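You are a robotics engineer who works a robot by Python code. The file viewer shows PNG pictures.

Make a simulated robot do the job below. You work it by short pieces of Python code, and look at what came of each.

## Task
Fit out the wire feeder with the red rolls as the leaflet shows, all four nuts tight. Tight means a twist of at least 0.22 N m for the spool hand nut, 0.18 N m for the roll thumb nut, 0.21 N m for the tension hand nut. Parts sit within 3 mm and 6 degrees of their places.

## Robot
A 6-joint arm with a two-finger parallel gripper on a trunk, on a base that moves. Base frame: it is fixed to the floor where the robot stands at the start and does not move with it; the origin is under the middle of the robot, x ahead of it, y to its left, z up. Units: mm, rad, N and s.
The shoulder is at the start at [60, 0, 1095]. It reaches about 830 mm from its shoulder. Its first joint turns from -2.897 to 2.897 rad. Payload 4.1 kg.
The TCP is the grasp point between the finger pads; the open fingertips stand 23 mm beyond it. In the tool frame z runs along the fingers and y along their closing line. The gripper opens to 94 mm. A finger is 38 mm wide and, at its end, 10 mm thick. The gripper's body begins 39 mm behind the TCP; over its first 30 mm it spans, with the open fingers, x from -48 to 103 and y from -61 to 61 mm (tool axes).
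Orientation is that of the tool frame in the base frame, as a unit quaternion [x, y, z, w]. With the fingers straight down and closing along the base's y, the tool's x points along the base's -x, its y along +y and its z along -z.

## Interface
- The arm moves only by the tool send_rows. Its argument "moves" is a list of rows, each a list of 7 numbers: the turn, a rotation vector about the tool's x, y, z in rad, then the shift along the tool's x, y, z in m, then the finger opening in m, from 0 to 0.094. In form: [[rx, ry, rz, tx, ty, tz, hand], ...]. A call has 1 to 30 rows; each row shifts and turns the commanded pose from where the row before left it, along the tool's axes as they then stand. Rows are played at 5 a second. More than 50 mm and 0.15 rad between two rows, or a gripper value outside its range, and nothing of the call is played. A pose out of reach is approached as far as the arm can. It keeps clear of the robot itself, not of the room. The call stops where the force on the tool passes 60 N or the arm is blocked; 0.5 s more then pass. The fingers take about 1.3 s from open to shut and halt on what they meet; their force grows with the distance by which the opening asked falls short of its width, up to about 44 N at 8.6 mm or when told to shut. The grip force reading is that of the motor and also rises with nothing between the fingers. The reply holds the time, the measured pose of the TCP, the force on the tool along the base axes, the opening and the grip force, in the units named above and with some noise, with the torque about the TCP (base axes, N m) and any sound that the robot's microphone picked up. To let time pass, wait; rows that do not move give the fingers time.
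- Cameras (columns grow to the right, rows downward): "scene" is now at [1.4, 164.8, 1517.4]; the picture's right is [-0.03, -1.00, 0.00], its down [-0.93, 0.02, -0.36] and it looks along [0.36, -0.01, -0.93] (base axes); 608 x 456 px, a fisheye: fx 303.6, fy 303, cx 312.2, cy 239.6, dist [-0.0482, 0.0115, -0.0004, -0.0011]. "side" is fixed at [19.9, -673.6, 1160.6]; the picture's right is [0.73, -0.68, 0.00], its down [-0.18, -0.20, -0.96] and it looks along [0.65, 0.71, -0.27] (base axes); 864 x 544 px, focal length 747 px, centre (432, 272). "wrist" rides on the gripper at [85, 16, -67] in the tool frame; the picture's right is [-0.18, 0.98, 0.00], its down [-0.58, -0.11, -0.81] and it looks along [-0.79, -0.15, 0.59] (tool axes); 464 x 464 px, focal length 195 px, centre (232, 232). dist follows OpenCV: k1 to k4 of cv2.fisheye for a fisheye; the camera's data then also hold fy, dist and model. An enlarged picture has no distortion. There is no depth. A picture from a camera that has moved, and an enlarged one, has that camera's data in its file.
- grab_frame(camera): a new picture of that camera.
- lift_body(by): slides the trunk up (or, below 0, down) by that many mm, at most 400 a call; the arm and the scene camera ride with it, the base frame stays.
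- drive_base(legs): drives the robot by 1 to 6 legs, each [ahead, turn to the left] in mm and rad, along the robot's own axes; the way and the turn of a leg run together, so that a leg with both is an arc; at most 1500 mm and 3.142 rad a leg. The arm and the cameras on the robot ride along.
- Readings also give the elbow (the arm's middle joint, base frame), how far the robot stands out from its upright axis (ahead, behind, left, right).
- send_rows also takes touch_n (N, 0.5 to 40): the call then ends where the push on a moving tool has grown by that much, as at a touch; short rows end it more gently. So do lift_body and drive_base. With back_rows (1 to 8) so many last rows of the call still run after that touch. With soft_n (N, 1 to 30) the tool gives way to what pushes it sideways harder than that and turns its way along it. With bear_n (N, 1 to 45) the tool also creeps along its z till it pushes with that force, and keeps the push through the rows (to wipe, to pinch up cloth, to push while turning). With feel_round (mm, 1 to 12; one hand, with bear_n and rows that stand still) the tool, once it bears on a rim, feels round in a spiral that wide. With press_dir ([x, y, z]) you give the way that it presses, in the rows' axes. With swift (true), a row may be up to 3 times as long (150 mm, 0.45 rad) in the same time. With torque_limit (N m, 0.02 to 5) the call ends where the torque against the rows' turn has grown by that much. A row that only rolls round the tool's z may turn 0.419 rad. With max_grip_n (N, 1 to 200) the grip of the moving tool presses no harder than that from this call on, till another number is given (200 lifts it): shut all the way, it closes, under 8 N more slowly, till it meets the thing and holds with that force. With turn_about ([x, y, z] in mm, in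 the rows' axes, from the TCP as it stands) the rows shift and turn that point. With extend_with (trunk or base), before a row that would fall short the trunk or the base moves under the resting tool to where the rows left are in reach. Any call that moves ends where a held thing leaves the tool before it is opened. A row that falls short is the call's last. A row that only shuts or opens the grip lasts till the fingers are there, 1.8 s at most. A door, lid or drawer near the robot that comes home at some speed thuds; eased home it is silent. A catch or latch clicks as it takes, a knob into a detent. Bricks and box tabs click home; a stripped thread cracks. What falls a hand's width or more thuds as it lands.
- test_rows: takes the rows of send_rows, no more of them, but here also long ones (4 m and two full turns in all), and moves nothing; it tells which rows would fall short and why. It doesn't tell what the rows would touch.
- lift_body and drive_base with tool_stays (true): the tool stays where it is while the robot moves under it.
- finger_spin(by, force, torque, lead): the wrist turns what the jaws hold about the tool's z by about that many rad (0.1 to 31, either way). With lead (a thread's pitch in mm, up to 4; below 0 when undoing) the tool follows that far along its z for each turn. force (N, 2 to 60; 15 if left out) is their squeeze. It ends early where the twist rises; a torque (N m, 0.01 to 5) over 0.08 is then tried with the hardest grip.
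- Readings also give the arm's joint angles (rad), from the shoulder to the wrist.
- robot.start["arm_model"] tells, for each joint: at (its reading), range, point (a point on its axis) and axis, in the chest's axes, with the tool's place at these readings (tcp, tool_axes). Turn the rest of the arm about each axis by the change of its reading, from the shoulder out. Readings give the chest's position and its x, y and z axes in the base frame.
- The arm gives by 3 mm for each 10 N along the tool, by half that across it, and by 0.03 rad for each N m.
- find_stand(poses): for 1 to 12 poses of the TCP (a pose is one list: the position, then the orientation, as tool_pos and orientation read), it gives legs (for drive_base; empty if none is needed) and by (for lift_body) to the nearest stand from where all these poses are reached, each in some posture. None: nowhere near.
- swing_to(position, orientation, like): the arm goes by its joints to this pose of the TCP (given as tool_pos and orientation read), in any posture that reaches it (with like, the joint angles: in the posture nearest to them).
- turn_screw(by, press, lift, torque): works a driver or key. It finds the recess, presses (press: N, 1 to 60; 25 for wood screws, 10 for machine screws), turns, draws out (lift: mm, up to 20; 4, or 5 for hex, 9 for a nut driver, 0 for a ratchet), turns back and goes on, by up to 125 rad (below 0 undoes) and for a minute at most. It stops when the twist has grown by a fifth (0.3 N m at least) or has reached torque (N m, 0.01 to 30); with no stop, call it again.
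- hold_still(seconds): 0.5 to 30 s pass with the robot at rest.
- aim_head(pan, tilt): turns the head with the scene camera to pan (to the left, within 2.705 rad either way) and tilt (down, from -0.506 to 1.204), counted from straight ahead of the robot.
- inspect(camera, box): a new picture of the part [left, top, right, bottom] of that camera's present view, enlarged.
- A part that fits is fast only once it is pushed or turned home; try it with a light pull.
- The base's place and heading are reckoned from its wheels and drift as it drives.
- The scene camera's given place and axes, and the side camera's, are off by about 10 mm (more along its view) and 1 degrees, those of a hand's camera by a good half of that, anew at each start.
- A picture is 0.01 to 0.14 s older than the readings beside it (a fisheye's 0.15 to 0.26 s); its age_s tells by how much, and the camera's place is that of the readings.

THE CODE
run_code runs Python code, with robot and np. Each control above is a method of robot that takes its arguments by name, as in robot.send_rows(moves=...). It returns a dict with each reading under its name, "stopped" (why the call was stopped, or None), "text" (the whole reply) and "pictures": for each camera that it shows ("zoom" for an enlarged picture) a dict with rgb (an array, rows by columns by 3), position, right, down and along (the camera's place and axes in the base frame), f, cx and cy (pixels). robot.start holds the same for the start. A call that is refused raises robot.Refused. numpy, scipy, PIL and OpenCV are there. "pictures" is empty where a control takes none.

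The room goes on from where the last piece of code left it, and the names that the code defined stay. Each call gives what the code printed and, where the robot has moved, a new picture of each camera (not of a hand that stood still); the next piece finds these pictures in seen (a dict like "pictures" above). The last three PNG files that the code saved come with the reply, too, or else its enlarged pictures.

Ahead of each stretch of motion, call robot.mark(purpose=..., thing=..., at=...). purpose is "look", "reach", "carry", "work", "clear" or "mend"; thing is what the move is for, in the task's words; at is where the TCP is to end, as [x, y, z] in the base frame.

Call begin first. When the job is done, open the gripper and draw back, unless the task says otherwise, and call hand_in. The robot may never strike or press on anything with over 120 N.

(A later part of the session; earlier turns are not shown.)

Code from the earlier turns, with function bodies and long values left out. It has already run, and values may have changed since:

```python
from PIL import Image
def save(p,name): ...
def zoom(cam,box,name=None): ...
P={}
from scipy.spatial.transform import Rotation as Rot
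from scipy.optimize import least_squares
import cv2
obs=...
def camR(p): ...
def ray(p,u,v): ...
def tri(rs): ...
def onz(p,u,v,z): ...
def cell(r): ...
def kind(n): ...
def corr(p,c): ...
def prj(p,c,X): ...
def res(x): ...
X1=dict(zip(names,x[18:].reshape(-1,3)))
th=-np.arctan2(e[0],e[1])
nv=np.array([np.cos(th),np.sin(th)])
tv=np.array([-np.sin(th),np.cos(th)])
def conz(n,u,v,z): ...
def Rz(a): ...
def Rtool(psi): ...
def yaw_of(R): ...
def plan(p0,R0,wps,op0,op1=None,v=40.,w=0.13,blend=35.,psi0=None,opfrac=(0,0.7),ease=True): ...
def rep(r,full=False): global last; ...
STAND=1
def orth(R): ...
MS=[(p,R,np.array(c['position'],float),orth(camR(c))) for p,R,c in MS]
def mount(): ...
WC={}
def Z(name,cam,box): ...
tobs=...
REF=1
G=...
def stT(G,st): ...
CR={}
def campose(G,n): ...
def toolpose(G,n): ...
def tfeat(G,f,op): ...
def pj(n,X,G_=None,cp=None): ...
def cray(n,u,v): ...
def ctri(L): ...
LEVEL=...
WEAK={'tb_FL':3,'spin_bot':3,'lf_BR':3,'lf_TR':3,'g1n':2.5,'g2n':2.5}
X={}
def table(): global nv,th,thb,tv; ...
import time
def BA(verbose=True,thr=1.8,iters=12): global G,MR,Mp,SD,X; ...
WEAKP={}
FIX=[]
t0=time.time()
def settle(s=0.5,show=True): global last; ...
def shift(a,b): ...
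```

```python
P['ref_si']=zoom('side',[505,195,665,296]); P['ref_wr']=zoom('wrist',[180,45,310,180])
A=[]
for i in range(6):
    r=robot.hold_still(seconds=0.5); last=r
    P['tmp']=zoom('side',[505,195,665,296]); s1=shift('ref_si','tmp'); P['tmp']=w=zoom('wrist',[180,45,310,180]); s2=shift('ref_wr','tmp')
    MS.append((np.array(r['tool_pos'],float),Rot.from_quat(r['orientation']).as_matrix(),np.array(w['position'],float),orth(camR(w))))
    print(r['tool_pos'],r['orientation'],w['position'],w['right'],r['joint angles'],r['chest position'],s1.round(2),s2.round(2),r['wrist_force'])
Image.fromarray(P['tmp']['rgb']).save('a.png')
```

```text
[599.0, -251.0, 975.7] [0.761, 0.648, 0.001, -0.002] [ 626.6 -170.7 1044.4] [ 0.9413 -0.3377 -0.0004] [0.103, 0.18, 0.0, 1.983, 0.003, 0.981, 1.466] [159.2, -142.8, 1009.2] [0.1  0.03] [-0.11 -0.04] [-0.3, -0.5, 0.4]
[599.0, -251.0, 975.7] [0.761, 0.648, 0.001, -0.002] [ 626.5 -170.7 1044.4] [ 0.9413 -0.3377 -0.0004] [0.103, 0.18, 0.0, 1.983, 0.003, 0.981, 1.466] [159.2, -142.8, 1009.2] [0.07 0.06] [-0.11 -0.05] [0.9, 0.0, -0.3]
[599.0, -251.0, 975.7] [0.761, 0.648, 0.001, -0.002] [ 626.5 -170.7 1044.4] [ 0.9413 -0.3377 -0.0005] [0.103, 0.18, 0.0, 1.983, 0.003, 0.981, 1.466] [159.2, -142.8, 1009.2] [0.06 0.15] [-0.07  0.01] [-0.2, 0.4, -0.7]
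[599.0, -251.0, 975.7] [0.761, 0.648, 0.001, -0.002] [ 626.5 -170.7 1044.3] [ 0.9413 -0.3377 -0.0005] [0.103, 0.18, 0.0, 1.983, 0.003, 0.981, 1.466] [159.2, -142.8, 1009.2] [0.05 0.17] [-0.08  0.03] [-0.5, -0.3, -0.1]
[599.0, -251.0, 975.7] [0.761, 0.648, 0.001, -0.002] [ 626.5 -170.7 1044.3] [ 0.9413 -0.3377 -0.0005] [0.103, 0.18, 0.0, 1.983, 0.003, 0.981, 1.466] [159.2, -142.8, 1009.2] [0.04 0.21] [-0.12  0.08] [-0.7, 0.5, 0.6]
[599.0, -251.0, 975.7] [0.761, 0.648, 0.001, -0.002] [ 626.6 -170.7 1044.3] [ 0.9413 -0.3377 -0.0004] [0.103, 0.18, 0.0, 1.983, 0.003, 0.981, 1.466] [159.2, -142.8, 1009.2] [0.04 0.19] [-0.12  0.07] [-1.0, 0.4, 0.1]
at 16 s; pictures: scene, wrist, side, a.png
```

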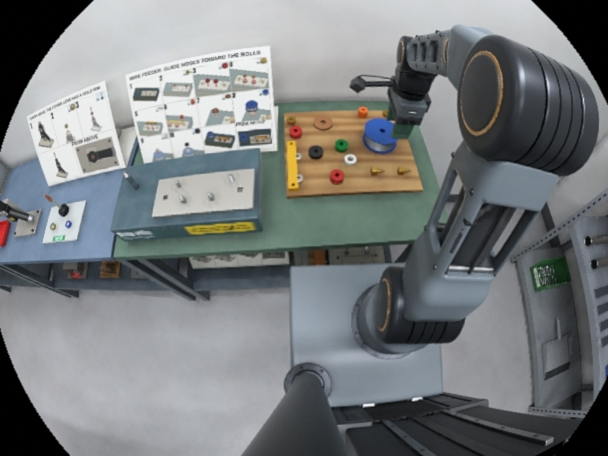

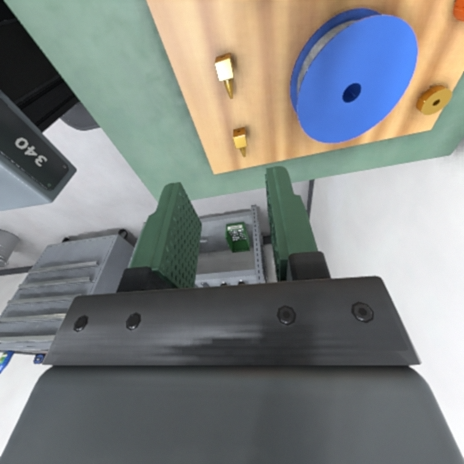

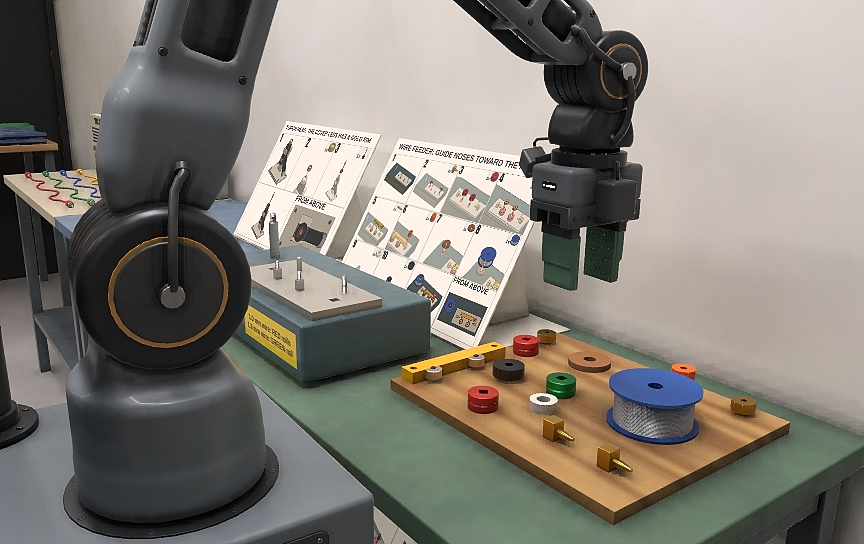

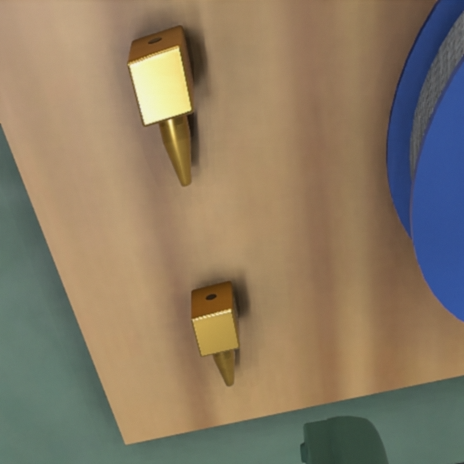

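```python
MS=MS[:4]
SH={'sc2_f1':(0.92,1.24),'sc2_f2':(0.55,1.61),'sc2_b1':(0.04,1.68),'sc2_b2':(-0.3,1.6),'wr2_a':(0.75,1.4),'wr2_b':(2.2,1.2)}
for k in obs: obs[k]=[(n,u+SH.get(n,(0,0))[0],v+SH.get(n,(0,0))[1]) for n,u,v in obs[k]]
tobs=[(n,u-0.85,v+4.9,f) if n=='si2_g' else (n,u,v,f) for n,u,v,f in tobs if n not in('sc1_g','sc2_g','si2_led')]
obs['pl_BL']=[o for o in obs['pl_BL'] if o[0]!='si_f1']; obs['stud_top']=[o if o[0]!='si_f1' else ('si_f1',696,404) for o in obs['stud_top']]
Mp0=np.array([85,16,-67.]); MR0=mount()[1]
ST={}  # station -> nominal tool pose from readings, stand
def nominal(p,R,cp,cR):
    Rm=orth(R+cR@MR0.T); return (p+cp-Rm@Mp0)/2,Rm
ST[0]=nominal(*MS[0])+(0,); ST[1]=nominal(*MS[1])+(0,); a=nominal(*MS[2]); b=nominal(*MS[3]); ST[2]=((a[0]+b[0])/2,b[1],1)
PS={n:(0 if WC[n][2]>90 else (1 if WC[n][3]==0 else 2)) for n in WC}; OP={n:WC[n][2] for n in WC}; CUR=2
for k in ST: G['T%d'%k]=np.zeros(6)
G['wrist']=np.r_[G['wrist'][:3],G['wrist'][3:]]; G.pop('dM')
G['S1']=np.zeros(6); SCN={n:('S1' if WC[n][3]==1 else None) for n in WC}; SCUR='S1'
def tpose(G,s):
    p,R,st=ST[s]; d=G['T%d'%s]; Rs,ts=stT(G,st); return Rs@(p+d[:3])+ts,Rs@Rot.from_rotvec(d[3:]).as_matrix()@R
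def toolpose(G,n): return tpose(G,PS[n])
def campose(G,n):
    p=P[n]; k=kind(n); c=G[k]
    if k=='wrist':
        tp,tR=tpose(G,PS[n]); return tp+tR@(Mp0+MR0@c[:3]),tR@MR0@Rot.from_rotvec(c[3:]).as_matrix()
    if n not in CR or CR[n][0] is not p: CR[n]=(p,orth(camR(p)))
    R=CR[n][1]; o=np.array(p['position'],float)+R@c[:3]; R=R@Rot.from_rotvec(c[3:]).as_matrix()
    if k=='scene' and SCN[n]: d=G[SCN[n]]; o=o+d[:3]; R=Rot.from_rotvec(d[3:]).as_matrix()@R
    Rs,ts=stT(G,0 if k=='side' else ST[PS[n]][2]); return Rs@o+ts,Rs@R
def Z(name,cam,box):
    P[name]=zoom(cam,box,name+'.png'); PS[name]=CUR; OP[name]=last['opening']; SCN[name]=SCUR; return P[name]
def station(s=0.6):
    global CUR,SCUR
    settle(s); CUR=max(ST)+1; ST[CUR]=nominal(*MS[-1])+(STAND,); G['T%d'%CUR]=np.zeros(6); print('station',CUR,ST[CUR][0].round(2),'psi %.4f'%yaw_of(ST[CUR][1]),ST[CUR][1][:2,2].round(4),'chest',last['chest position'])
def BA(verbose=True,thr=2.0,iters=12,show=None):
    global G,X,SD,SG
    names=list(obs); idx={k:i for i,k in enumerate(names)}
    pics=sorted({o[0] for v in obs.values() for o in v}|{o[0] for o in tobs}); pi={n:i for i,n in enumerate(pics)}
    used={'T%d'%PS[n] for n in pics}; gk=[k for k in G if not (k[0]=='T' and k not in used)]; sz=[len(G[k]) for k in gk]; ng=sum(sz)
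    for k in names:
        if k not in X: X[k]=ctri(obs[k])[0]
    O=[(k,)+o for k in names for o in obs[k]]; ok=np.array([idx[o[0]] for o in O]); AO=[o[1:4] for o in O]+[o[:3] for o in tobs]
    op_=np.array([pi[o[0]] for o in AO]); uv=np.array([o[1:3] for o in AO],float); K=np.array([[P[n]['f'],P[n]['cx'],P[n]['cy']] for n in pics])[op_]
    labs=[(o[0],o[1]) for o in O]+[(o[3],o[0]) for o in tobs]
    mm=np.array([0.12]*len(O)+[0.35 if o[3][0]=='pc' else 0.12 for o in tobs]); wk=np.array([WEAK.get(o[0],1)*WEAKP.get(o[1],1) for o in O]+[WEAKP.get(o[0],1) for o in tobs])
    def unp(x):
        g={};i=0
        for k,s_ in zip(gk,sz): g[k]=x[i:i+s_]; i+=s_
        return g,x[ng:].reshape(-1,3)
    def geo(g):
        cc={};cps=[]
        for n in pics:
            key=(kind(n),PS[n] if kind(n)=='wrist' else tuple(P[n]['position'])+(SCN[n] if kind(n)=='scene' else 0,))
            if key not in cc: cc[key]=campose(g,n)
            cps.append(cc[key])
        tps={s:tpose(g,s) for s in {PS[o[0]] for o in tobs}}
        return np.array([c[0] for c in cps])[op_],np.array([c[1] for c in cps])[op_],np.array([tps[PS[n]][0]+tps[PS[n]][1]@tfeat(g,f,OP[n]) for n,u,v,f in tobs])
    def rs_(x,ge=None,sg=None):
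        g,XX=unp(x); o,R,T=geo(g) if ge is None else ge
        d=np.vstack([XX[ok],T])-o; q=np.einsum('ni,nij->nj',d,R); e=K[:,:1]*q[:,:2]/q[:,2:]+K[:,1:]-uv
        if sg is None: return e,np.hypot(0.6,mm*K[:,0]/np.linalg.norm(d,axis=1))*wk
        r=[(e/sg[:,None]).ravel()]
        for c,s_ in (('scene',1),('side',1),('wrist',.55)): r.append(g[c][:3]/(7*s_)); r.append(g[c][3:]/(0.011*s_))
        for k in gk:
            if k.startswith('st'): r.append(g[k]/[15,15,0.04])
            if k[0]=='T': r.append(g[k]/([0.7]*3+[0.0012]*3)/(2 if k=='T1' else 1))
            if k[0]=='S': r.append(g[k]/([0.5]*3+[0.0005]*3))
            if k[0]=='h': r.append((g[k]-HP[k])/5)
        r.append((g['pc']-[18.7,0.7,23])/[0.5,0.7,0.3])
        for grp in LEVEL:
            z=XX[[idx[k] for k in grp],2]; r.append((z-z.mean())/0.1)
        r.append((XX[idx['spin_top']]-XX[idx['spin_bot']])[:2]/0.1)
        for k,ax,val,s_ in FIX: r.append([(XX[idx[k],ax]-val)/s_])
        return np.concatenate(r)
    x=np.concatenate([G[k] for k in gk]+[X[k] for k in names])
    for it in range(iters):
        e,sg=rs_(x); m=np.linalg.norm(e,axis=1)/sg; sgw=sg*(1+(m/2.5)**2)**0.5 if it>1 else sg
        ge=geo(unp(x)[0]); r0=rs_(x,ge,sgw); J=np.zeros((len(r0),len(x)))
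        for j in range(len(x)):
            xx=x.copy(); xx[j]+=1e-5; J[:,j]=(rs_(xx,None if j<ng else ge,sgw)-r0)/1e-5
        H=J.T@J; dx=-np.linalg.solve(H,J.T@r0); x=x+dx
        if it>2 and np.abs(dx).max()<0.02: break
    g,XX=unp(x); G.update(g); X.update(zip(names,XX)); SG,S_=unp(np.sqrt(np.diag(np.linalg.inv(H)))); SD=dict(zip(names,S_)); e,sg=rs_(x); m=np.linalg.norm(e,axis=1)/sg
    if verbose:
        print('it',it,'rms',np.sqrt((m**2).mean()/2),len(m))
        for k in gk:
            if show is None or k in show: print(k,np.round(G[k],4).tolist(),'+-',np.round(SG[k],4).tolist())
        print('cam in tool',(Mp0+MR0@G['wrist'][:3]).round(2))
        for l,e_,m_ in zip(labs,e,m):
            if m_>thr: print(l,np.round(e_,1).tolist(),round(m_,1))
HP={}
BA(); table()
Z('sc2_g','scene',[372,80,442,150]); Z('si2_led','side',[500,130,644,221])
print(pj('sc2_g',toolpose(G,'sc2_g')[0]+toolpose(G,'sc2_g')[1]@G['led']),pj('si2_led',toolpose(G,'sc2_g')[0]+toolpose(G,'sc2_g')[1]@G['led']))
```

```text
code32:80: RuntimeWarning: invalid value encountered in sqrt
  g,XX=unp(x); G.update(g); X.update(zip(names,XX)); SG,S_=unp(np.sqrt(np.diag(np.linalg.inv(H)))); SD=dict(zip(names,S_)); e,sg=rs_(x); m=np.linalg.norm(e,axis=1)/sg
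it 6 rms 0.6800008815958115 167
scene [6.9771, 1.8233, 3.5419, 0.0111, 0.0016, 0.0006] +- [1.5536, 1.2076, 1.6743, 0.0011, 0.0012, 0.0015]
side [-6.8724, 3.8223, 5.0577, 0.0065, -0.0013, -0.0102] +- [1.0001, 0.6914, 1.7026, 0.0007, 0.0015, 0.0007]
wrist [3.0816, -2.4895, 7.1043, 0.0008, -0.0123, 0.001] +- [0.1312, 0.2946, 0.414, 0.0011, 0.0013, 0.001]
st0 [-3.7879, -0.9828, -0.0078] +- [0.7868, 0.7958, 0.0007]
rs [26.0096, 21.6201, 39.3396, -48.3597] +- [0.1736, 0.1079, 0.1516, 0.3777]
fs [10.0429, 15.3749, -32.8878] +- [0.1037, 0.2098, 0.3625]
pc [18.6877, 0.7257, 22.9458] +- [0.144, 0.1584, 0.2986]
led [2.8514, -43.5435, -75.465] +- [nan, nan, nan]
T0 [0.0233, 0.2108, -0.0102, 0.0008, -0.0006, -0.0005] +- [0.5998, 0.62, 0.503, 0.0009, 0.001, 0.001]
T1 [-0.3483, -0.6511, 0.7243, -0.0047, -0.0013, 0.0041] +- [0.7032, 0.7704, 0.4914, 0.0017, 0.0011, 0.0013]
T2 [0.0844, -0.0661, -0.0808, -0.0002, 0.0012, -0.0004] +- [0.6094, 0.5977, 0.5084, 0.001, 0.0009, 0.001]
S1 [-0.0388, 0.0348, -0.4447, 0.0001, 0.0003, 0.0001] +- [0.4679, 0.4641, 0.4122, 0.0004, 0.0004, 0.0005]
cam in tool [ 80.25  18.25 -60.79]
('spin_top', 'sc_f1') [0.2, 1.4] 2.1
('stud_top', 'si_f1') [-0.5, 2.0] 2.6
('stud_top', 'wr_f') [1.7, 2.0] 4.1
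('g1', 'sc_b2') [-0.8, 1.1] 2.2
('g2', 'wr2_a') [1.4, 0.2] 2.1
('bd_FL', 'sc_b1') [2.0, -0.2] 3.1
th board -0.10849192714730342 plate -0.12013143620438275
spin_top [644.37, 394.58, 920.13] nt 592.44 468.96 [1.4, 2.0, 0.8]
pin_top [604.25, 258.76, 878.59] nt 568.88 329.31 [1.2, 1.6, 0.8]
sh1_top [557.55, 244.21, 884.18] nt 524.27 309.27 [1.2, 1.6, 0.8]
sh2_top [549.29, 174.61, 884.2] nt 524.41 239.18 [1.1, 1.4, 0.8]
stud_top [587.84, 124.55, 881.09] nt 568.68 194.1 [1.0, 1.3, 0.8]
pl_FL [536.72, 331.95, 857.01] nt 493.07 393.88 [1.3, 1.8, 0.8]
pl_BL [640.53, 319.64, 856.98] nt 597.61 394.1 [1.3, 1.8, 0.8]
pl_FR [506.87, 83.91, 856.98] nt 493.16 144.05 [0.9, 1.2, 0.8]
pl_BR [610.52, 71.7, 856.96] nt 597.52 144.35 [1.0, 1.2, 0.8]
sock2 [559.98, 107.91, 856.99] nt 543.01 174.24 [1.0, 1.3, 0.8]
arm_h1 [590.13, -14.66, 789.99] nt 587.64 56.17 [0.8, 1.0, 0.9]
arm_h2 [724.13, -29.41, 789.99] nt 722.44 57.59 [1.0, 1.0, 0.9]
redA [597.03, -127.83, 794.19] nt 608.05 -55.36 [0.7, 0.8, 0.9]
redB [768.18, -48.65, 794.2] nt 768.47 43.76 [1.0, 1.0, 0.9]
nutA [819.5, -43.28, 790.24] nt 818.78 55.24 [1.1, 1.0, 0.9]
nutB [808.71, -337.33, 790.25] nt 843.31 -237.98 [1.0, 0.8, 0.9]
orange [813.12, -258.47, 804.29] nt 838.23 -159.17 [1.0, 0.8, 0.9]
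black [684.47, -90.18, 792.22] nt 690.34 -7.51 [0.9, 0.9, 0.9]
green [696.53, -163.86, 794.23] nt 711.15 -79.21 [0.8, 0.8, 0.9]
white [646.96, -176.44, 786.28] nt 663.44 -97.63 [0.7, 0.7, 0.9]
brown [797.84, -133.38, 782.25] nt 808.07 -36.8 [1.0, 0.9, 0.9]
spool [709.3, -280.82, 819.11] nt 737.84 -193.79 [0.8, 0.7, 0.8]
g1 [599.14, -228.2, 795.66] nt 622.17 -154.75 [0.7, 0.7, 0.9]
g2 [591.02, -302.66, 795.65] nt 623.03 -229.65 [0.7, 0.6, 0.9]
bd_FL [569.37, 6.0, 773.87] nt 564.55 74.19 [0.8, 1.1, 0.9]
bd_BR [827.71, -384.22, 773.88] nt 867.79 -282.26 [1.1, 0.8, 0.9]
bd_BL [866.62, -26.73, 773.86] nt 863.58 77.32 [1.3, 1.1, 0.9]
bd_FR [530.44, -351.13, 773.86] nt 568.7 -285.03 [0.6, 0.6, 0.9]
tb_FL [499.59, 516.23, 759.3] nt 434.13 572.38 [2.7, 4.6, 2.6]
spin_bot [644.38, 394.58, 845.63] nt 592.44 468.96 [1.4, 2.0, 1.0]
lf_TR [875.76, -8.36, 1025.67] nt 870.45 96.66 [3.7, 1.9, 2.1]
lf_BR [725.73, 10.67, 773.71] nt 719.23 97.56 [2.6, 2.1, 2.0]
sock1 [582.67, 296.44, 856.98] nt 542.95 364.14 [1.3, 1.7, 0.8]
g1n [595.53, -257.09, 784.34] nt 622.05 -183.87 [0.7, 0.7, 1.0]
g2n [587.34, -331.58, 784.46] nt 622.84 -258.8 [0.8, 0.7, 1.0]
[307.3563 301.3919] [307.3128 327.4323]
at 16 s; pictures: sc2_g.png, si2_led.png
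```

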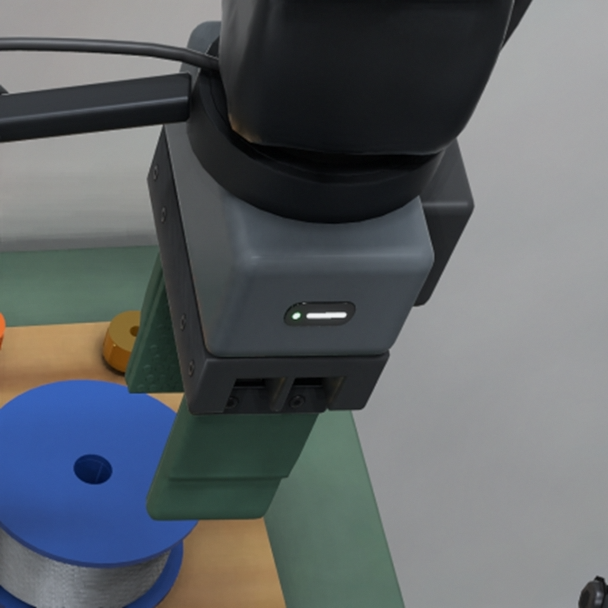

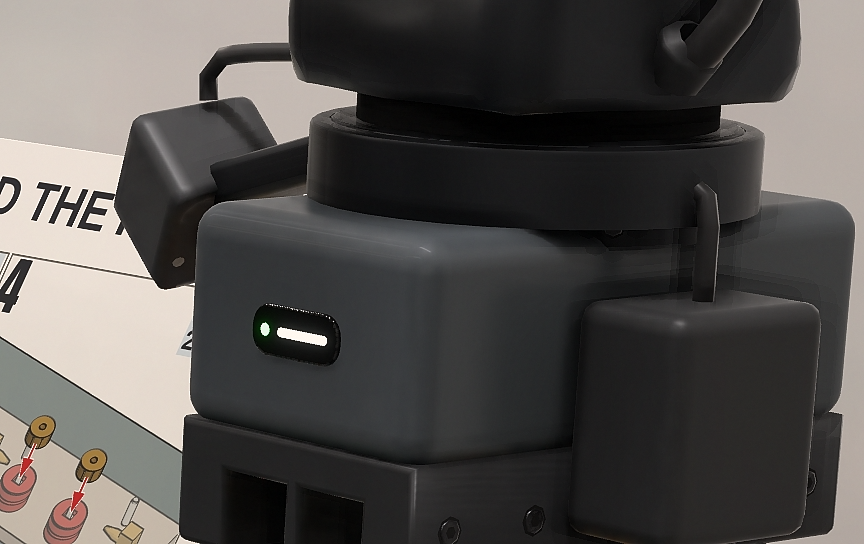

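```python
tobs+=[('sc2_g',296,315.5,('led',)),('si2_led',264.5,329,('led',)),('sc2_g',155,173,('rs',1,2)),('sc2_g',163,215,('rs',1,1)),('sc2_g',182,323,('rs',1,-1)),('sc2_g',191,369,('rs',1,-2)),('sc2_g',126,392,('pc',1,1))]
obs['stud_top']=[o for o in obs['stud_top'] if o[0]!='wr_f']
BA(); table()
def conz(n,u,v,z):
    o,d=cray(n,u,v); return o+d*(z-o[2])/d[2]
def quad(n,pts,z):
    Q=np.array([conz(n,u,v,z) for u,v in pts]); e=np.roll(Q,-1,0)-Q; a=np.arctan2(e[:,1],e[:,0]); a=(a+np.pi/4)%(np.pi/2)-np.pi/4
    print(n,'centre',Q.mean(0).round(2),'sides',np.linalg.norm(e,axis=1).round(2),'ang',a.round(3),'mean',np.angle(np.exp(4j*a).mean()).round(4)/4); return Q
zg=X['g1'][2]; zp=X['sock1'][2]; zb=X['bd_FL'][2]
quad('wr2_a',[(129.5,65),(178,46),(192,111),(143.5,126.5)],zg); quad('si_b3',[(142,172),(203,149),(266,181),(204,205)],zg); quad('si_b3',[(466,342),(528,314),(602,350),(539,378)],zg)
quad('si_f2',[(470.5,355.5),(521,346),(548,360),(497,370)],zp); quad('sc2_f2',[(438.5,289.5),(473,288),(472.5,317.5),(438,319.5)],zp)
```

```text
it 4 rms 0.6531080010870814 173
scene [7.2289, 1.7106, 3.058, 0.0113, 0.0014, 0.0016] +- [1.2823, 0.9735, 1.59, 0.0008, 0.001, 0.0014]
side [-7.3721, 4.1008, 4.6621, 0.0069, -0.0003, -0.01] +- [0.9549, 0.6754, 1.6658, 0.0006, 0.0014, 0.0007]
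wrist [3.1272, -2.6137, 6.9976, -0.0, -0.0132, 0.0015] +- [0.123, 0.2871, 0.4024, 0.001, 0.0012, 0.0009]
st0 [-3.7885, -0.7544, -0.0078] +- [0.761, 0.7654, 0.0006]
rs [26.2088, 21.6172, 39.334, -48.3763] +- [0.1538, 0.0984, 0.1386, 0.3746]
fs [10.051, 15.2156, -32.9023] +- [0.1036, 0.1877, 0.3604]
pc [18.7636, 0.8172, 22.9462] +- [0.1402, 0.155, 0.2986]
led [6.5178, -48.5723, -75.2738] +- [0.1965, 0.2763, 0.4333]
T0 [0.0472, 0.2654, -0.0554, 0.0007, -0.0, -0.0005] +- [0.5923, 0.6165, 0.4996, 0.0008, 0.0009, 0.001]
T1 [-0.3057, -0.7956, 0.8355, -0.0045, -0.0017, 0.004] +- [0.6944, 0.7661, 0.4884, 0.0016, 0.0011, 0.0013]
T2 [0.0553, -0.0777, -0.0666, -0.0011, 0.001, -0.0003] +- [0.6033, 0.5924, 0.5064, 0.0009, 0.0009, 0.001]
S1 [-0.024, 0.0405, -0.5671, 0.0002, 0.0004, 0.0001] +- [0.4659, 0.4623, 0.399, 0.0004, 0.0004, 0.0005]
cam in tool [ 80.4   18.32 -60.75]
('spin_top', 'sc_f1') [0.1, 1.4] 2.2
('g1', 'sc_b2') [-0.9, 1.1] 2.3
('g2', 'wr2_a') [1.4, 0.3] 2.1
('bd_FL', 'sc_b1') [2.0, -0.3] 3.2
th board -0.10970498316302398 plate -0.12152067458696938
spin_top [645.07, 394.59, 920.37] nt 592.48 469.88 [1.3, 1.9, 0.8]
pin_top [604.76, 258.68, 878.8] nt 568.94 330.08 [1.1, 1.6, 0.8]
sh1_top [558.02, 244.16, 884.37] nt 524.31 310.0 [1.0, 1.5, 0.7]
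sh2_top [549.66, 174.51, 884.4] nt 524.46 239.85 [0.9, 1.4, 0.7]
stud_top [588.06, 124.36, 881.6] nt 568.65 194.72 [0.9, 1.3, 0.7]
pl_FL [537.32, 332.02, 857.16] nt 493.11 394.7 [1.1, 1.8, 0.8]
pl_BL [641.2, 319.62, 857.13] nt 597.73 394.99 [1.2, 1.7, 0.8]
pl_FR [507.12, 83.8, 857.13] nt 493.22 144.66 [0.8, 1.2, 0.8]
pl_BR [610.79, 71.47, 857.11] nt 597.62 144.99 [0.9, 1.2, 0.8]
sock2 [560.29, 107.73, 857.13] nt 543.1 174.86 [0.9, 1.2, 0.8]
arm_h1 [590.3, -14.86, 790.14] nt 587.75 56.81 [0.8, 1.0, 0.9]
arm_h2 [724.35, -29.7, 790.15] nt 722.61 58.32 [0.9, 1.0, 0.9]
redA [597.07, -128.04, 794.33] nt 608.19 -54.72 [0.7, 0.8, 0.8]
redB [768.41, -48.98, 794.36] nt 768.68 44.53 [1.0, 1.0, 0.8]
nutA [819.76, -43.65, 790.41] nt 819.0 56.04 [1.1, 1.0, 0.9]
nutB [808.58, -337.77, 790.41] nt 843.56 -237.26 [1.0, 0.7, 0.9]
orange [813.08, -258.91, 804.46] nt 838.47 -158.44 [1.0, 0.7, 0.9]
black [684.58, -90.47, 792.37] nt 690.5 -6.81 [0.8, 0.8, 0.9]
green [696.56, -164.18, 794.38] nt 711.33 -78.53 [0.8, 0.7, 0.8]
white [646.96, -176.71, 786.42] nt 663.61 -96.98 [0.7, 0.7, 0.9]
brown [797.94, -133.77, 782.41] nt 808.28 -36.06 [1.0, 0.8, 0.9]
spool [709.22, -281.14, 819.23] nt 738.07 -193.09 [0.8, 0.7, 0.8]
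g1 [599.11, -228.41, 795.75] nt 622.38 -154.1 [0.6, 0.6, 0.8]
g2 [590.87, -302.9, 795.74] nt 623.24 -229.04 [0.6, 0.6, 0.8]
bd_FL [569.56, 5.83, 774.02] nt 564.66 74.83 [0.8, 1.0, 0.9]
bd_BR [827.54, -384.69, 774.03] nt 868.07 -281.53 [1.0, 0.8, 0.9]
bd_BL [866.93, -27.12, 774.02] nt 863.82 78.17 [1.2, 1.1, 0.9]
bd_FR [530.23, -351.3, 774.01] nt 568.9 -284.43 [0.6, 0.6, 0.9]
tb_FL [500.43, 516.52, 759.45] nt 434.12 573.37 [2.7, 4.6, 2.6]
spin_bot [645.08, 394.59, 845.86] nt 592.49 469.88 [1.3, 1.9, 1.0]
lf_TR [875.99, -8.88, 1025.99] nt 870.61 97.38 [3.7, 1.9, 2.1]
lf_BR [726.01, 10.4, 773.88] nt 719.39 98.33 [2.6, 2.1, 2.0]
sock1 [583.26, 296.44, 857.13] nt 543.02 364.96 [1.1, 1.7, 0.8]
g1n [595.46, -257.31, 784.43] nt 622.26 -183.23 [0.7, 0.7, 0.9]
g2n [587.16, -331.82, 784.55] nt 623.05 -258.2 [0.8, 0.7, 0.9]
wr2_a centre [ 598.78 -228.66  795.75] sides [14.21 15.02 14.85 14.53] ang [-0.065 -0.092 -0.1   -0.136] mean -0.09825
si_b3 centre [ 599.06 -228.4   795.75] sides [15.45 15.46 15.64 15.46] ang [-0.103 -0.114 -0.103 -0.126] mean -0.1116
si_b3 centre [ 590.68 -302.98  795.75] sides [15.77 15.27 15.66 14.98] ang [-0.088 -0.086 -0.106 -0.079] mean -0.089675
si_f2 centre [560.2  107.78 857.13] sides [12.62 12.42 12.76 12.59] ang [-0.13  -0.134 -0.117 -0.145] mean -0.13125
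sc2_f2 centre [560.27 107.74 857.13] sides [13.11 13.   13.01 13.22] ang [-0.134 -0.113 -0.118 -0.105] mean -0.11725
at 16 s; pictures: none, as the robot has not moved
```

```python
cmd={'p':tpose(G,2)[0].copy(),'R':tpose(G,2)[1].copy(),'op':44.0}; cmd['psi']=yaw_of(cmd['R'])
def run_rows(rows,full=False,**kw):
    r=robot.send_rows(moves=rows,**kw); rep(r,full or bool(kw)); return r
def go(wps,op=None,full=False,test=True,kw={},**pk):
    op=cmd['op'] if op is None else op
    rows=plan(cmd['p'],cmd['R'],wps,cmd['op'],op,psi0=cmd['psi'],**pk)
    assert len(rows)<=30,len(rows)
    if test:
        t=robot.test_rows(moves=rows)['text']
        if t!='every row is in reach': print(t); raise RuntimeError('not in reach')
    r=run_rows(rows,full,**kw)
    cmd.update(p=np.array(wps[-1][0],float),R=Rtool(wps[-1][1]),psi=wps[-1][1],op=op)
    if r['stopped']: print('!!! STOPPED; cmd needs resync')
    return r
def at(p,z): return np.array([p[0],p[1],z],float)
psiG=-0.109-np.pi/2
robot.mark(purpose='reach',thing='first wire guide',at=list(at(X['g1'],803)))
go([(at(X['g1'],900),psiG),(at(X['g1'],836),psiG)],op=36,v=30)
station()
print(cmd)
```

```text
t 17.9 pos [599.0, -229.2, 836.5] psi -1.6812 zax [-0.0055, 0.0031] F [0.6, 0.3, 1.0] T [-0.05, 0.01, -0.01] op 35.8 0.0 stopped None
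t 18.5 pos [598.9, -229.2, 836.5] psi -1.6812 zax [-0.0055, 0.0031] F [0.7, -0.8, 0.1] T [0.0, -0.02, -0.01] op 35.8 0.0 stopped None
station 3 [ 599.25 -229.16  836.07] psi -1.6805 [-0.0043  0.0032] chest [159.2, -142.8, 1009.2]
{'p': array([ 599.1068, -228.409 ,  836.    ]), 'R': array([[ 0.1088,  0.9941,  0.    ],
       [ 0.9941, -0.1088,  0.    ],
       [ 0.    ,  0.    , -1.    ]]), 'op': 36, 'psi': -1.6797963267948965}
at 19 s; pictures: scene, wrist, side
```

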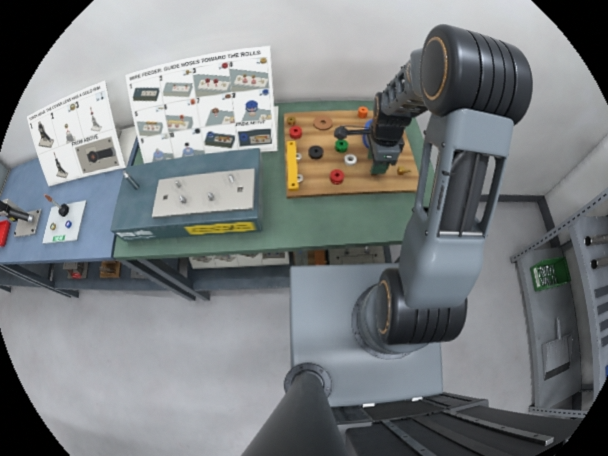

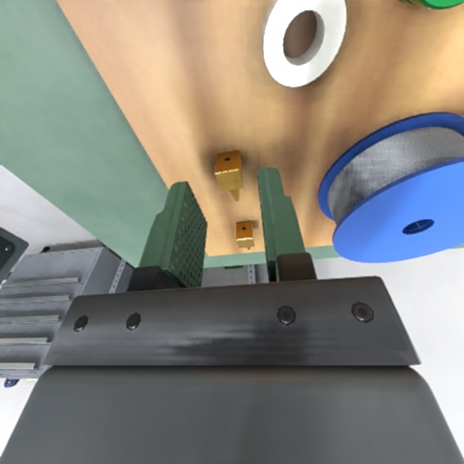

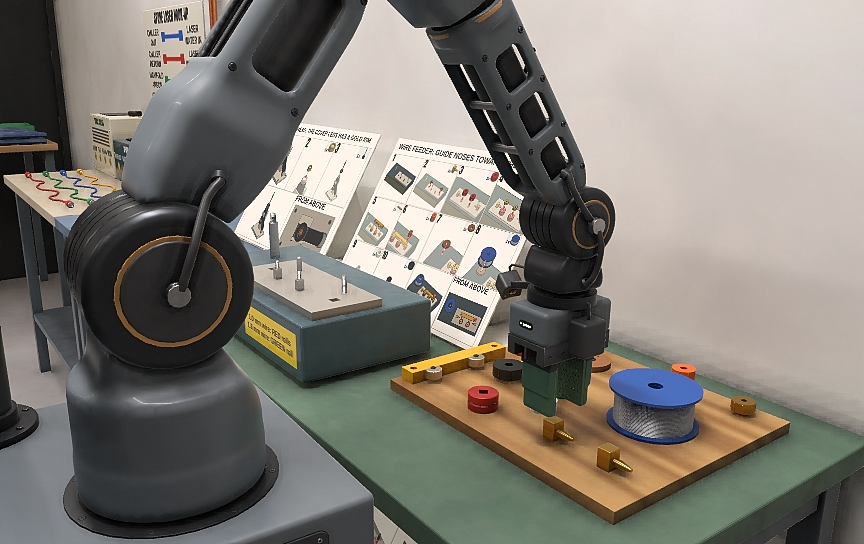

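```python
def pred(n,keys=None):
    h,w=P[n]['rgb'].shape[:2]; out=[]
    for k in (keys or X):
        u,v=pj(n,X[k]); o,R=campose(G,n)
        if 0<u<w and 0<v<h and (X[k]-o)@R[:,2]>0: out.append('%s (%.1f,%.1f)'%(k,u,v))
    tp,tR=toolpose(G,n)
    if kind(n)!='wrist':
        for f in [('rs',a,b) for a in(1,-1) for b in(-2,-1,1,2)]+[('fs',a,b) for a in(1,-1) for b in(-1,1)]+[('pc',a,b) for a in(1,-1) for b in(-1,1)]+[('led',)]:
            q=tfeat(G,f,OP[n]); Xw=tp+tR@q; u,v=pj(n,Xw); o,_=campose(G,n); d=tR.T@(o-Xw)
            vis={'rs':lambda:d[0]*f[1]>0,'fs':lambda:d[1]*f[2]>0,'pc':lambda:True,'led':lambda:d[1]<0}[f[0]]()
            if 0<u<w and 0<v<h and vis: out.append('%s (%.1f,%.1f)'%(f,u,v))
    print(n,'; '.join(out))
Z('wr3_a','wrist',[175,140,295,260]); Z('wr3_b','wrist',[240,0,464,270]); Z('si3_g','side',[470,315,670,441])
for n in ('wr3_a','wr3_b','si3_g'): pred(n)
```

```text
wr3_a g1 (209.5,156.9); g2 (272.6,399.0); bd_FR (129.1,449.1); g1n (237.6,233.4); g2n (284.1,421.4)
wr3_b white (184.6,70.0); spool (384.8,390.7); g1 (60.5,310.3); g2 (88.5,418.0); bd_FR (24.7,440.2); g1n (73.0,344.3); g2n (93.6,427.9)
si3_g arm_h2 (106.0,132.6); redA (57.6,331.1); redB (244.3,103.5); nutA (331.7,74.3); black (168.2,213.7); green (395.9,271.7); white (317.8,363.0); brown (517.2,189.9); spool (801.5,305.6); g1 (362.3,451.2); bd_BL (377.3,75.6); lf_BR (16.4,145.1); g1n (446.5,539.9); ('rs', -1, -2) (348.1,181.6); ('rs', -1, -1) (403.2,165.0); ('rs', -1, 1) (531.3,126.5); ('rs', -1, 2) (581.4,111.5); ('fs', 1, -1) (252.3,189.9); ('fs', -1, -1) (313.0,216.8); ('pc', 1, -1) (258.9,378.9); ('pc', 1, 1) (366.7,342.0); ('pc', -1, -1) (370.1,435.4); ('pc', -1, 1) (478.7,395.5); ('led',) (223.1,36.2)
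at 19 s; pictures: wr3_a.png, wr3_b.png, si3_g.png
```

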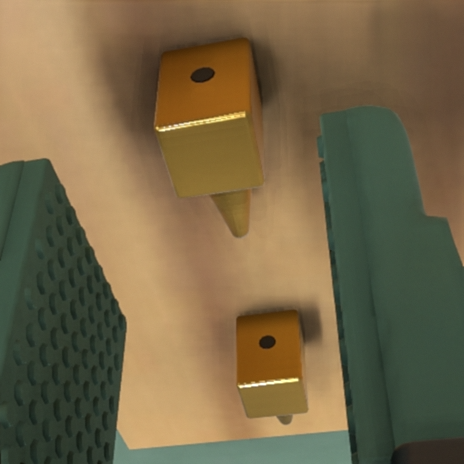

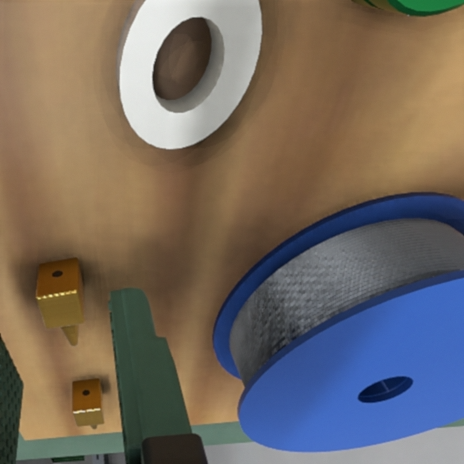

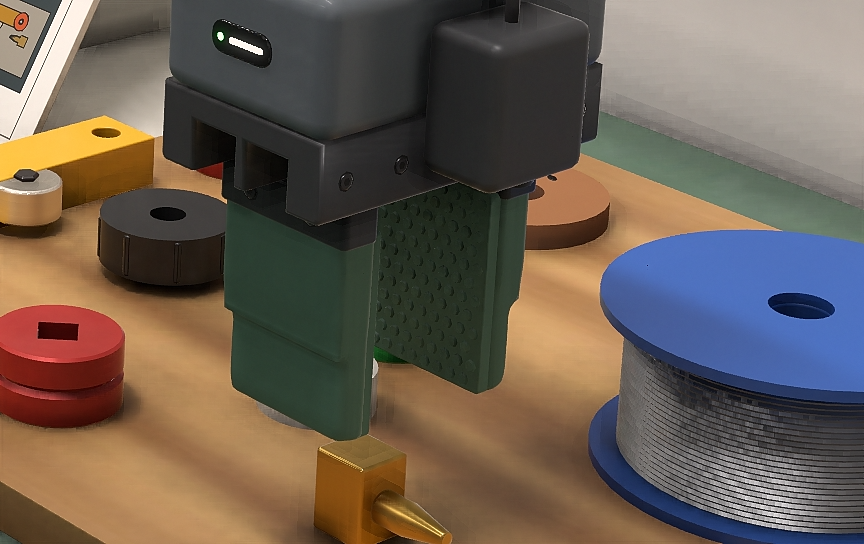

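```python
def diag(q):
    q=np.c_[np.array(q,float),np.ones(4)]; x=np.cross(np.cross(q[0],q[2]),np.cross(q[1],q[3])); return tuple(x[:2]/x[2])
def addo(n,**kv):
    for k,uv in kv.items(): obs.setdefault(k,[]).append((n,)+tuple(uv))
def addt(n,L):
    for f,u,v in L: tobs.append((n,u,v,f))
addo('wr3_a',g1=diag([(156,128),(248,115),(264,187),(178,197)]),g2=diag([(238,386),(301,380),(308,412),(247,418)]),bd_FR=(130,449)); addo('wr3_b',spool=(385,389))
addt('si3_g',[(('rs',-1,-2),346,181),(('rs',-1,-1),401.5,164.5),(('fs',1,-1),250,191),(('pc',-1,1),478,394),(('pc',-1,-1),368,436),(('led',),220.5,36)])
BA(show=['T3','wrist'])
def intool(Xw,s=None):
    p,R=tpose(G,CUR if s is None else s); return R.T@(np.asarray(Xw)-p)
p,R=tpose(G,CUR); print('tool',p,yaw_of(R),R[:2,2],'g1',X['g1'],intool(X['g1']),'board z',X['bd_FL'][2])
quad('wr3_a',[(156,128),(248,115),(264,187),(178,197)],X['g1'][2])
```

```text
it 4 rms 0.6518044454356066 183
wrist [3.1385, -2.597, 6.9414, 0.0, -0.0132, 0.0018] +- [0.1209, 0.2816, 0.3542, 0.0009, 0.0012, 0.0009]
T3 [-0.1765, 0.1821, 0.0086, -0.0005, -0.0009, -0.0003] +- [0.4634, 0.4627, 0.4952, 0.001, 0.001, 0.0011]
cam in tool [ 80.43  18.34 -60.8 ]
('spin_top', 'sc_f1') [0.1, 1.4] 2.2
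('g1', 'sc_b2') [-0.8, 1.1] 2.1
('bd_FL', 'sc_b1') [2.0, -0.3] 3.1
(('led',), 'sc2_g') [-1.2, 0.9] 2.1
tool [ 599.0733 -228.9778  836.0796] -1.6807804750772601 [-0.0034  0.0027] g1 [ 599.1806 -228.5204  795.7198] [ 0.3724  0.2036 40.3602] board z 773.9071748538688
wr3_a centre [ 599.2  -228.69  795.72] sides [14.92 15.02 15.22 14.8 ] ang [-0.134 -0.091 -0.147 -0.111] mean -0.120775
at 19 s; pictures: none, as the robot has not moved
```

```python
def grip(op=0.0,**kw):
    r=run_rows([[0,0,0,0,0,0,op/1000]],**kw); cmd['op']=op; return r
def rel(d,dpsi=0.,**kw): return go([(cmd['p']+np.array(d,float),cmd['psi']+dpsi)],**kw)
rel([0.1,0.4,-33],v=15,op=30)
grip(0)
station()
Z('wr4_a','wrist',[175,170,295,290]); pred('wr4_a'); print(intool(X['g1']))
```

```text
t 19.9 pos [599.3, -228.3, 802.9] psi -1.6812 zax [-0.0055, 0.0031] F [0.2, -0.3, 0.0] T [0.0, 0.02, 0.01] op 30.9 0.1 stopped None
t 20.9 pos [599.2, -228.2, 802.9] psi -1.6812 zax [-0.0055, 0.0031] F [0.1, -0.1, 1.0] T [-0.02, 0.0, 0.01] op 15.0 43.9 stopped None
t 21.5 pos [599.2, -228.2, 802.9] psi -1.6812 zax [-0.0055, 0.0031] F [-0.5, 0.4, 0.6] T [-0.01, -0.02, 0.0] op 15.0 43.7 stopped None
station 4 [ 599.37 -228.23  803.36] psi -1.6810 [-0.0047  0.0024] chest [159.2, -142.8, 1009.2]
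wr4_a g1 (206.9,196.0); g2 (278.0,409.6); bd_FR (121.7,427.8); g1n (239.5,248.6); g2n (289.9,414.6)
[-0.3232 -0.1186  7.6384]
at 22 s; pictures: scene, wrist, side, wr4_a.png
```

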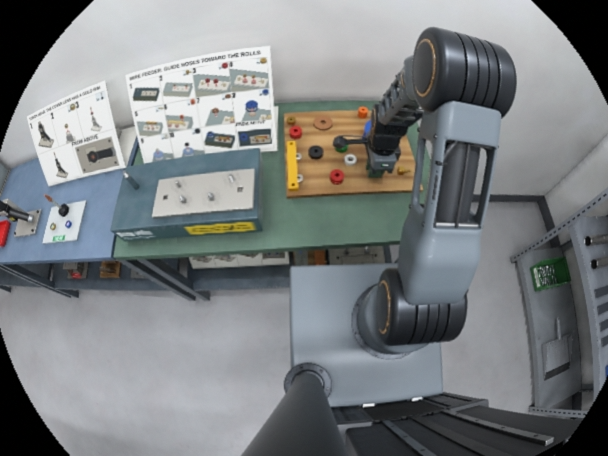

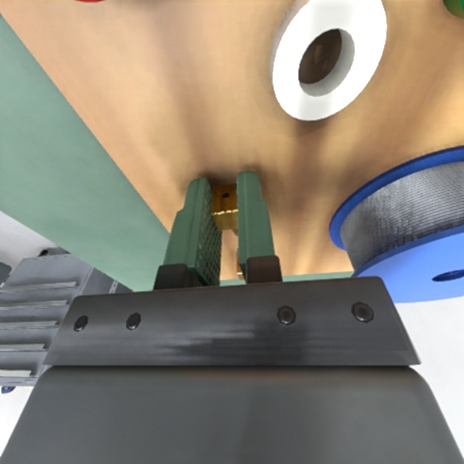

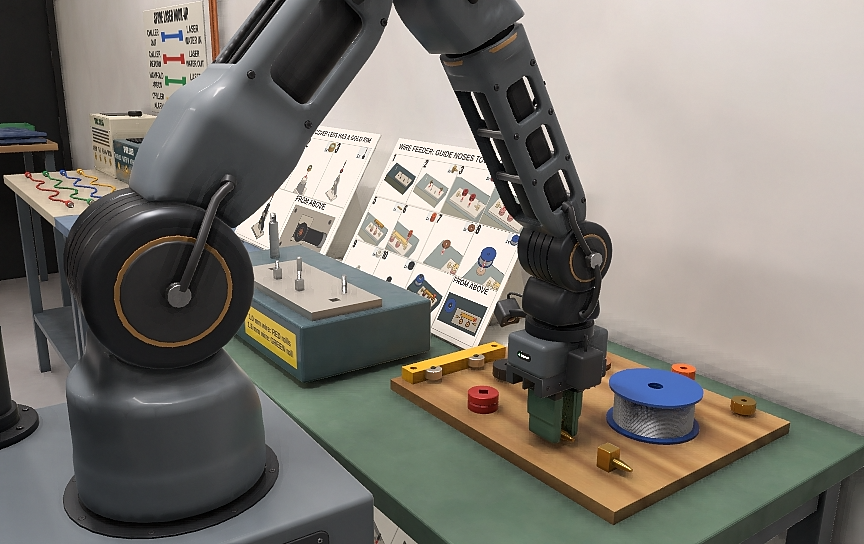

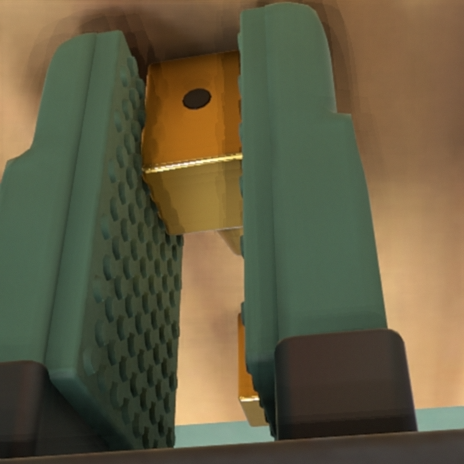

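```python
psiF=th-np.pi/2
robot.mark(purpose='carry',thing='first wire guide',at=list(at(X['sock1'],886)))
r=rel([0,0,16],v=8,ease=False)
assert not r['stopped'] and abs(r['wrist_force'][2])<6
go([(at(cmd['p'],935),psiG),(at(X['sock1'],955),psiF),(at(X['sock1'],905),psiF)],v=42,blend=60)
station()
Z('wr5_a','wrist',[165,130,305,270]); pred('wr5_a'); Z('sc5_a','scene',[130,140,220,230]); pred('sc5_a'); Z('si5_a','side',[215,195,359,286]); pred('si5_a')
```

```text
t 22.6 pos [598.3, -228.6, 818.4] psi -1.6812 zax [-0.0055, 0.0031] F [-0.6, -0.9, -1.3] T [-0.03, -0.01, 0.01] op 15.0 43.9 stopped None
t 26.6 pos [582.1, 298.7, 902.9] psi -1.6896 zax [0.0043, 0.0012] F [0.1, 0.1, -0.5] T [0.0, -0.02, 0.0] op 15.0 43.9 stopped None
t 27.2 pos [581.7, 298.4, 902.8] psi -1.6896 zax [0.0043, 0.0012] F [0.4, -0.4, -0.6] T [0.0, 0.02, 0.01] op 15.0 43.5 stopped None
station 5 [582.8 297.4 903.3] psi -1.6890 [0.0031 0.0002] chest [159.3, -142.6, 1009.2]
wr5_a pin_top (365.3,327.8); sh1_top (186.6,414.3); bd_FL (343.9,437.6); sock1 (217.6,153.6)
sc5_a pin_top (352.9,316.2); sh1_top (381.5,393.8); sh2_top (544.5,384.6); pl_FL (206.8,497.5); pl_BL (241.3,297.7); spin_bot (92.1,329.2); sock1 (290.3,395.6); ('rs', -1, -2) (221.6,355.9); ('rs', -1, -1) (228.3,316.7); ('rs', -1, 1) (244.1,224.7); ('rs', -1, 2) (250.4,188.5); ('fs', 1, -1) (156.5,346.3); ('fs', -1, -1) (207.7,343.4); ('pc', 1, -1) (216.0,388.7); ('pc', 1, 1) (221.7,355.8); ('pc', -1, -1) (302.9,383.8); ('pc', -1, 1) (307.7,351.0); ('led',) (86.7,343.1)
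si5_a spin_top (347.4,109.6); pin_top (504.6,372.0); sh1_top (372.5,392.1); sh2_top (504.7,455.8); stud_top (772.9,482.5); pl_FL (119.7,444.1); pl_BL (496.0,386.2); spin_bot (360.0,372.5); sock1 (353.0,440.7); ('rs', -1, -2) (223.9,106.6); ('rs', -1, -1) (293.3,98.7); ('rs', -1, 1) (457.3,80.1); ('rs', -1, 2) (522.4,72.7); ('fs', 1, -1) (231.4,137.9); ('fs', -1, -1) (264.8,151.4); ('pc', 1, -1) (283.1,341.3); ('pc', 1, 1) (344.1,332.4); ('pc', -1, -1) (346.0,371.4); ('pc', -1, 1) (407.9,362.0)
at 27 s; pictures: scene, wrist, side, wr5_a.png, sc5_a.png, si5_a.png
```

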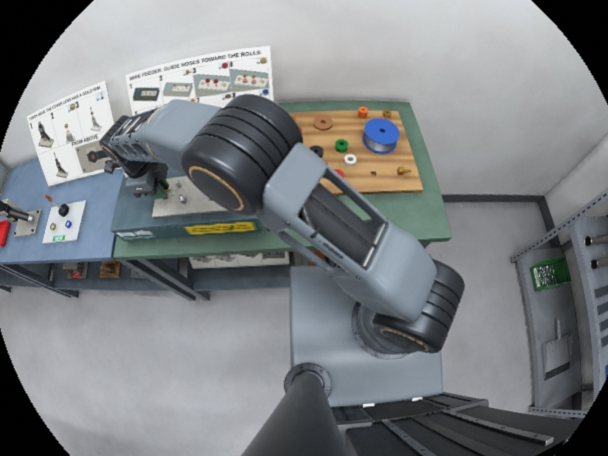

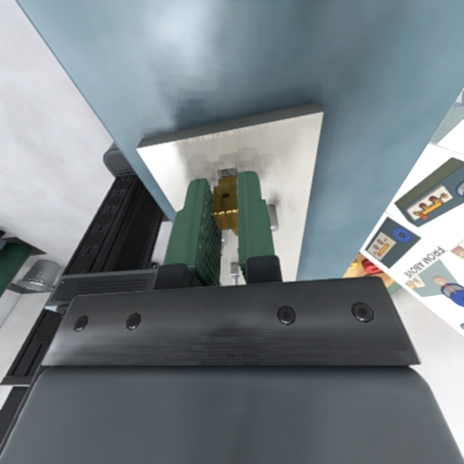

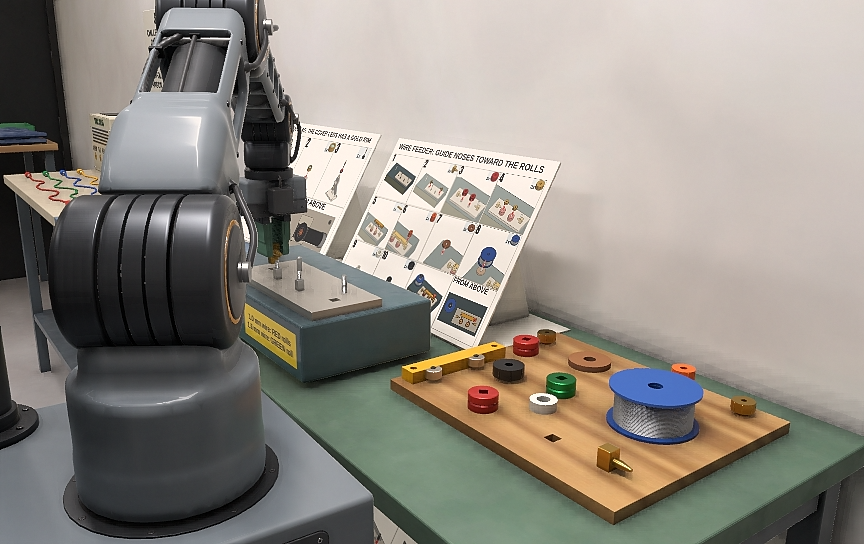

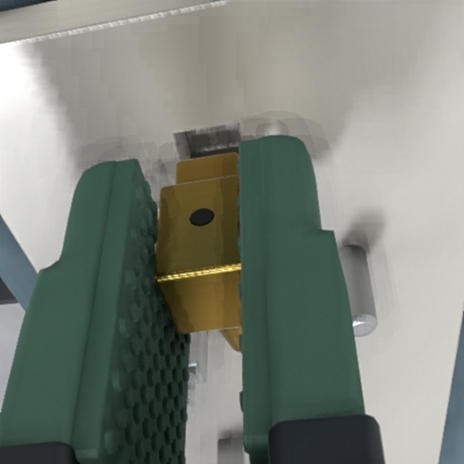

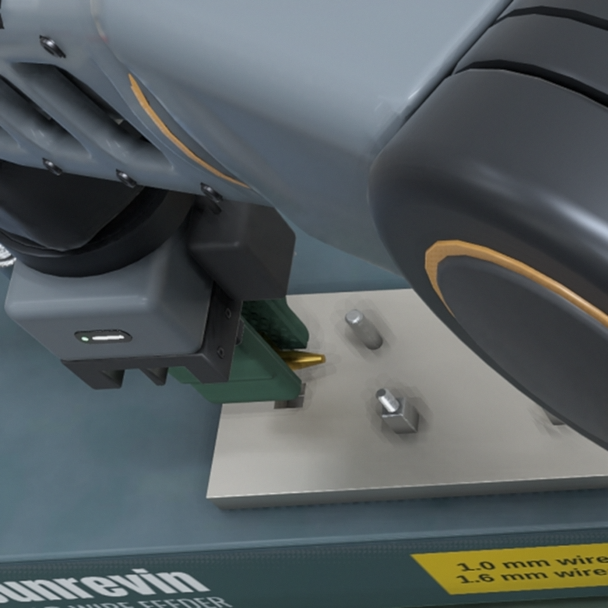

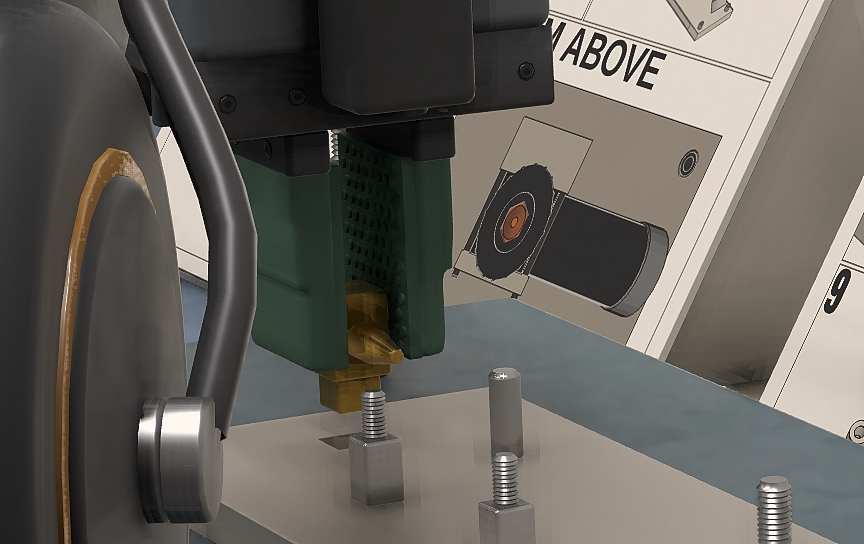

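```python
Z('wr5_b','wrist',[125,85,345,305]); pred('wr5_b'); Z('wr5_c','wrist',[195,155,275,235]); pred('wr5_c')
addo('wr5_a',pin_top=(363,324.5))
addt('si5_a',[(('rs',-1,-2),227,104),(('rs',-1,-1),297,96),(('rs',-1,2),526,70.5),(('fs',-1,-1),268,149),(('pc',-1,-1),349,368),(('pc',-1,1),411,358)])
addt('sc5_a',[(('led',),85,339),(('rs',-1,-2),220.5,352),(('rs',-1,-1),227.5,313)])
addo('sc5_a',pin_top=(352.5,316),sh1_top=(381.5,393.5),pl_FL=(206.5,497.5))
```

```text
wr5_b pin_top (316.8,303.4); sh1_top (203.1,358.5); sh2_top (234.9,424.0); stud_top (320.8,441.8); pl_FL (25.8,134.3); pl_BL (423.5,54.8); pl_FR (215.8,437.5); pl_BR (357.9,428.2); sock2 (278.1,418.0); arm_h1 (329.4,394.4); redA (346.8,435.8); black (427.6,413.7); green (434.8,437.1); white (389.7,438.2); g1 (354.7,460.9); bd_FL (303.2,373.3); sock1 (222.9,192.6); g1n (352.1,458.7)
wr5_c sock1 (206.8,123.8)
at 27 s; pictures: wr5_b.png, wr5_c.png
```

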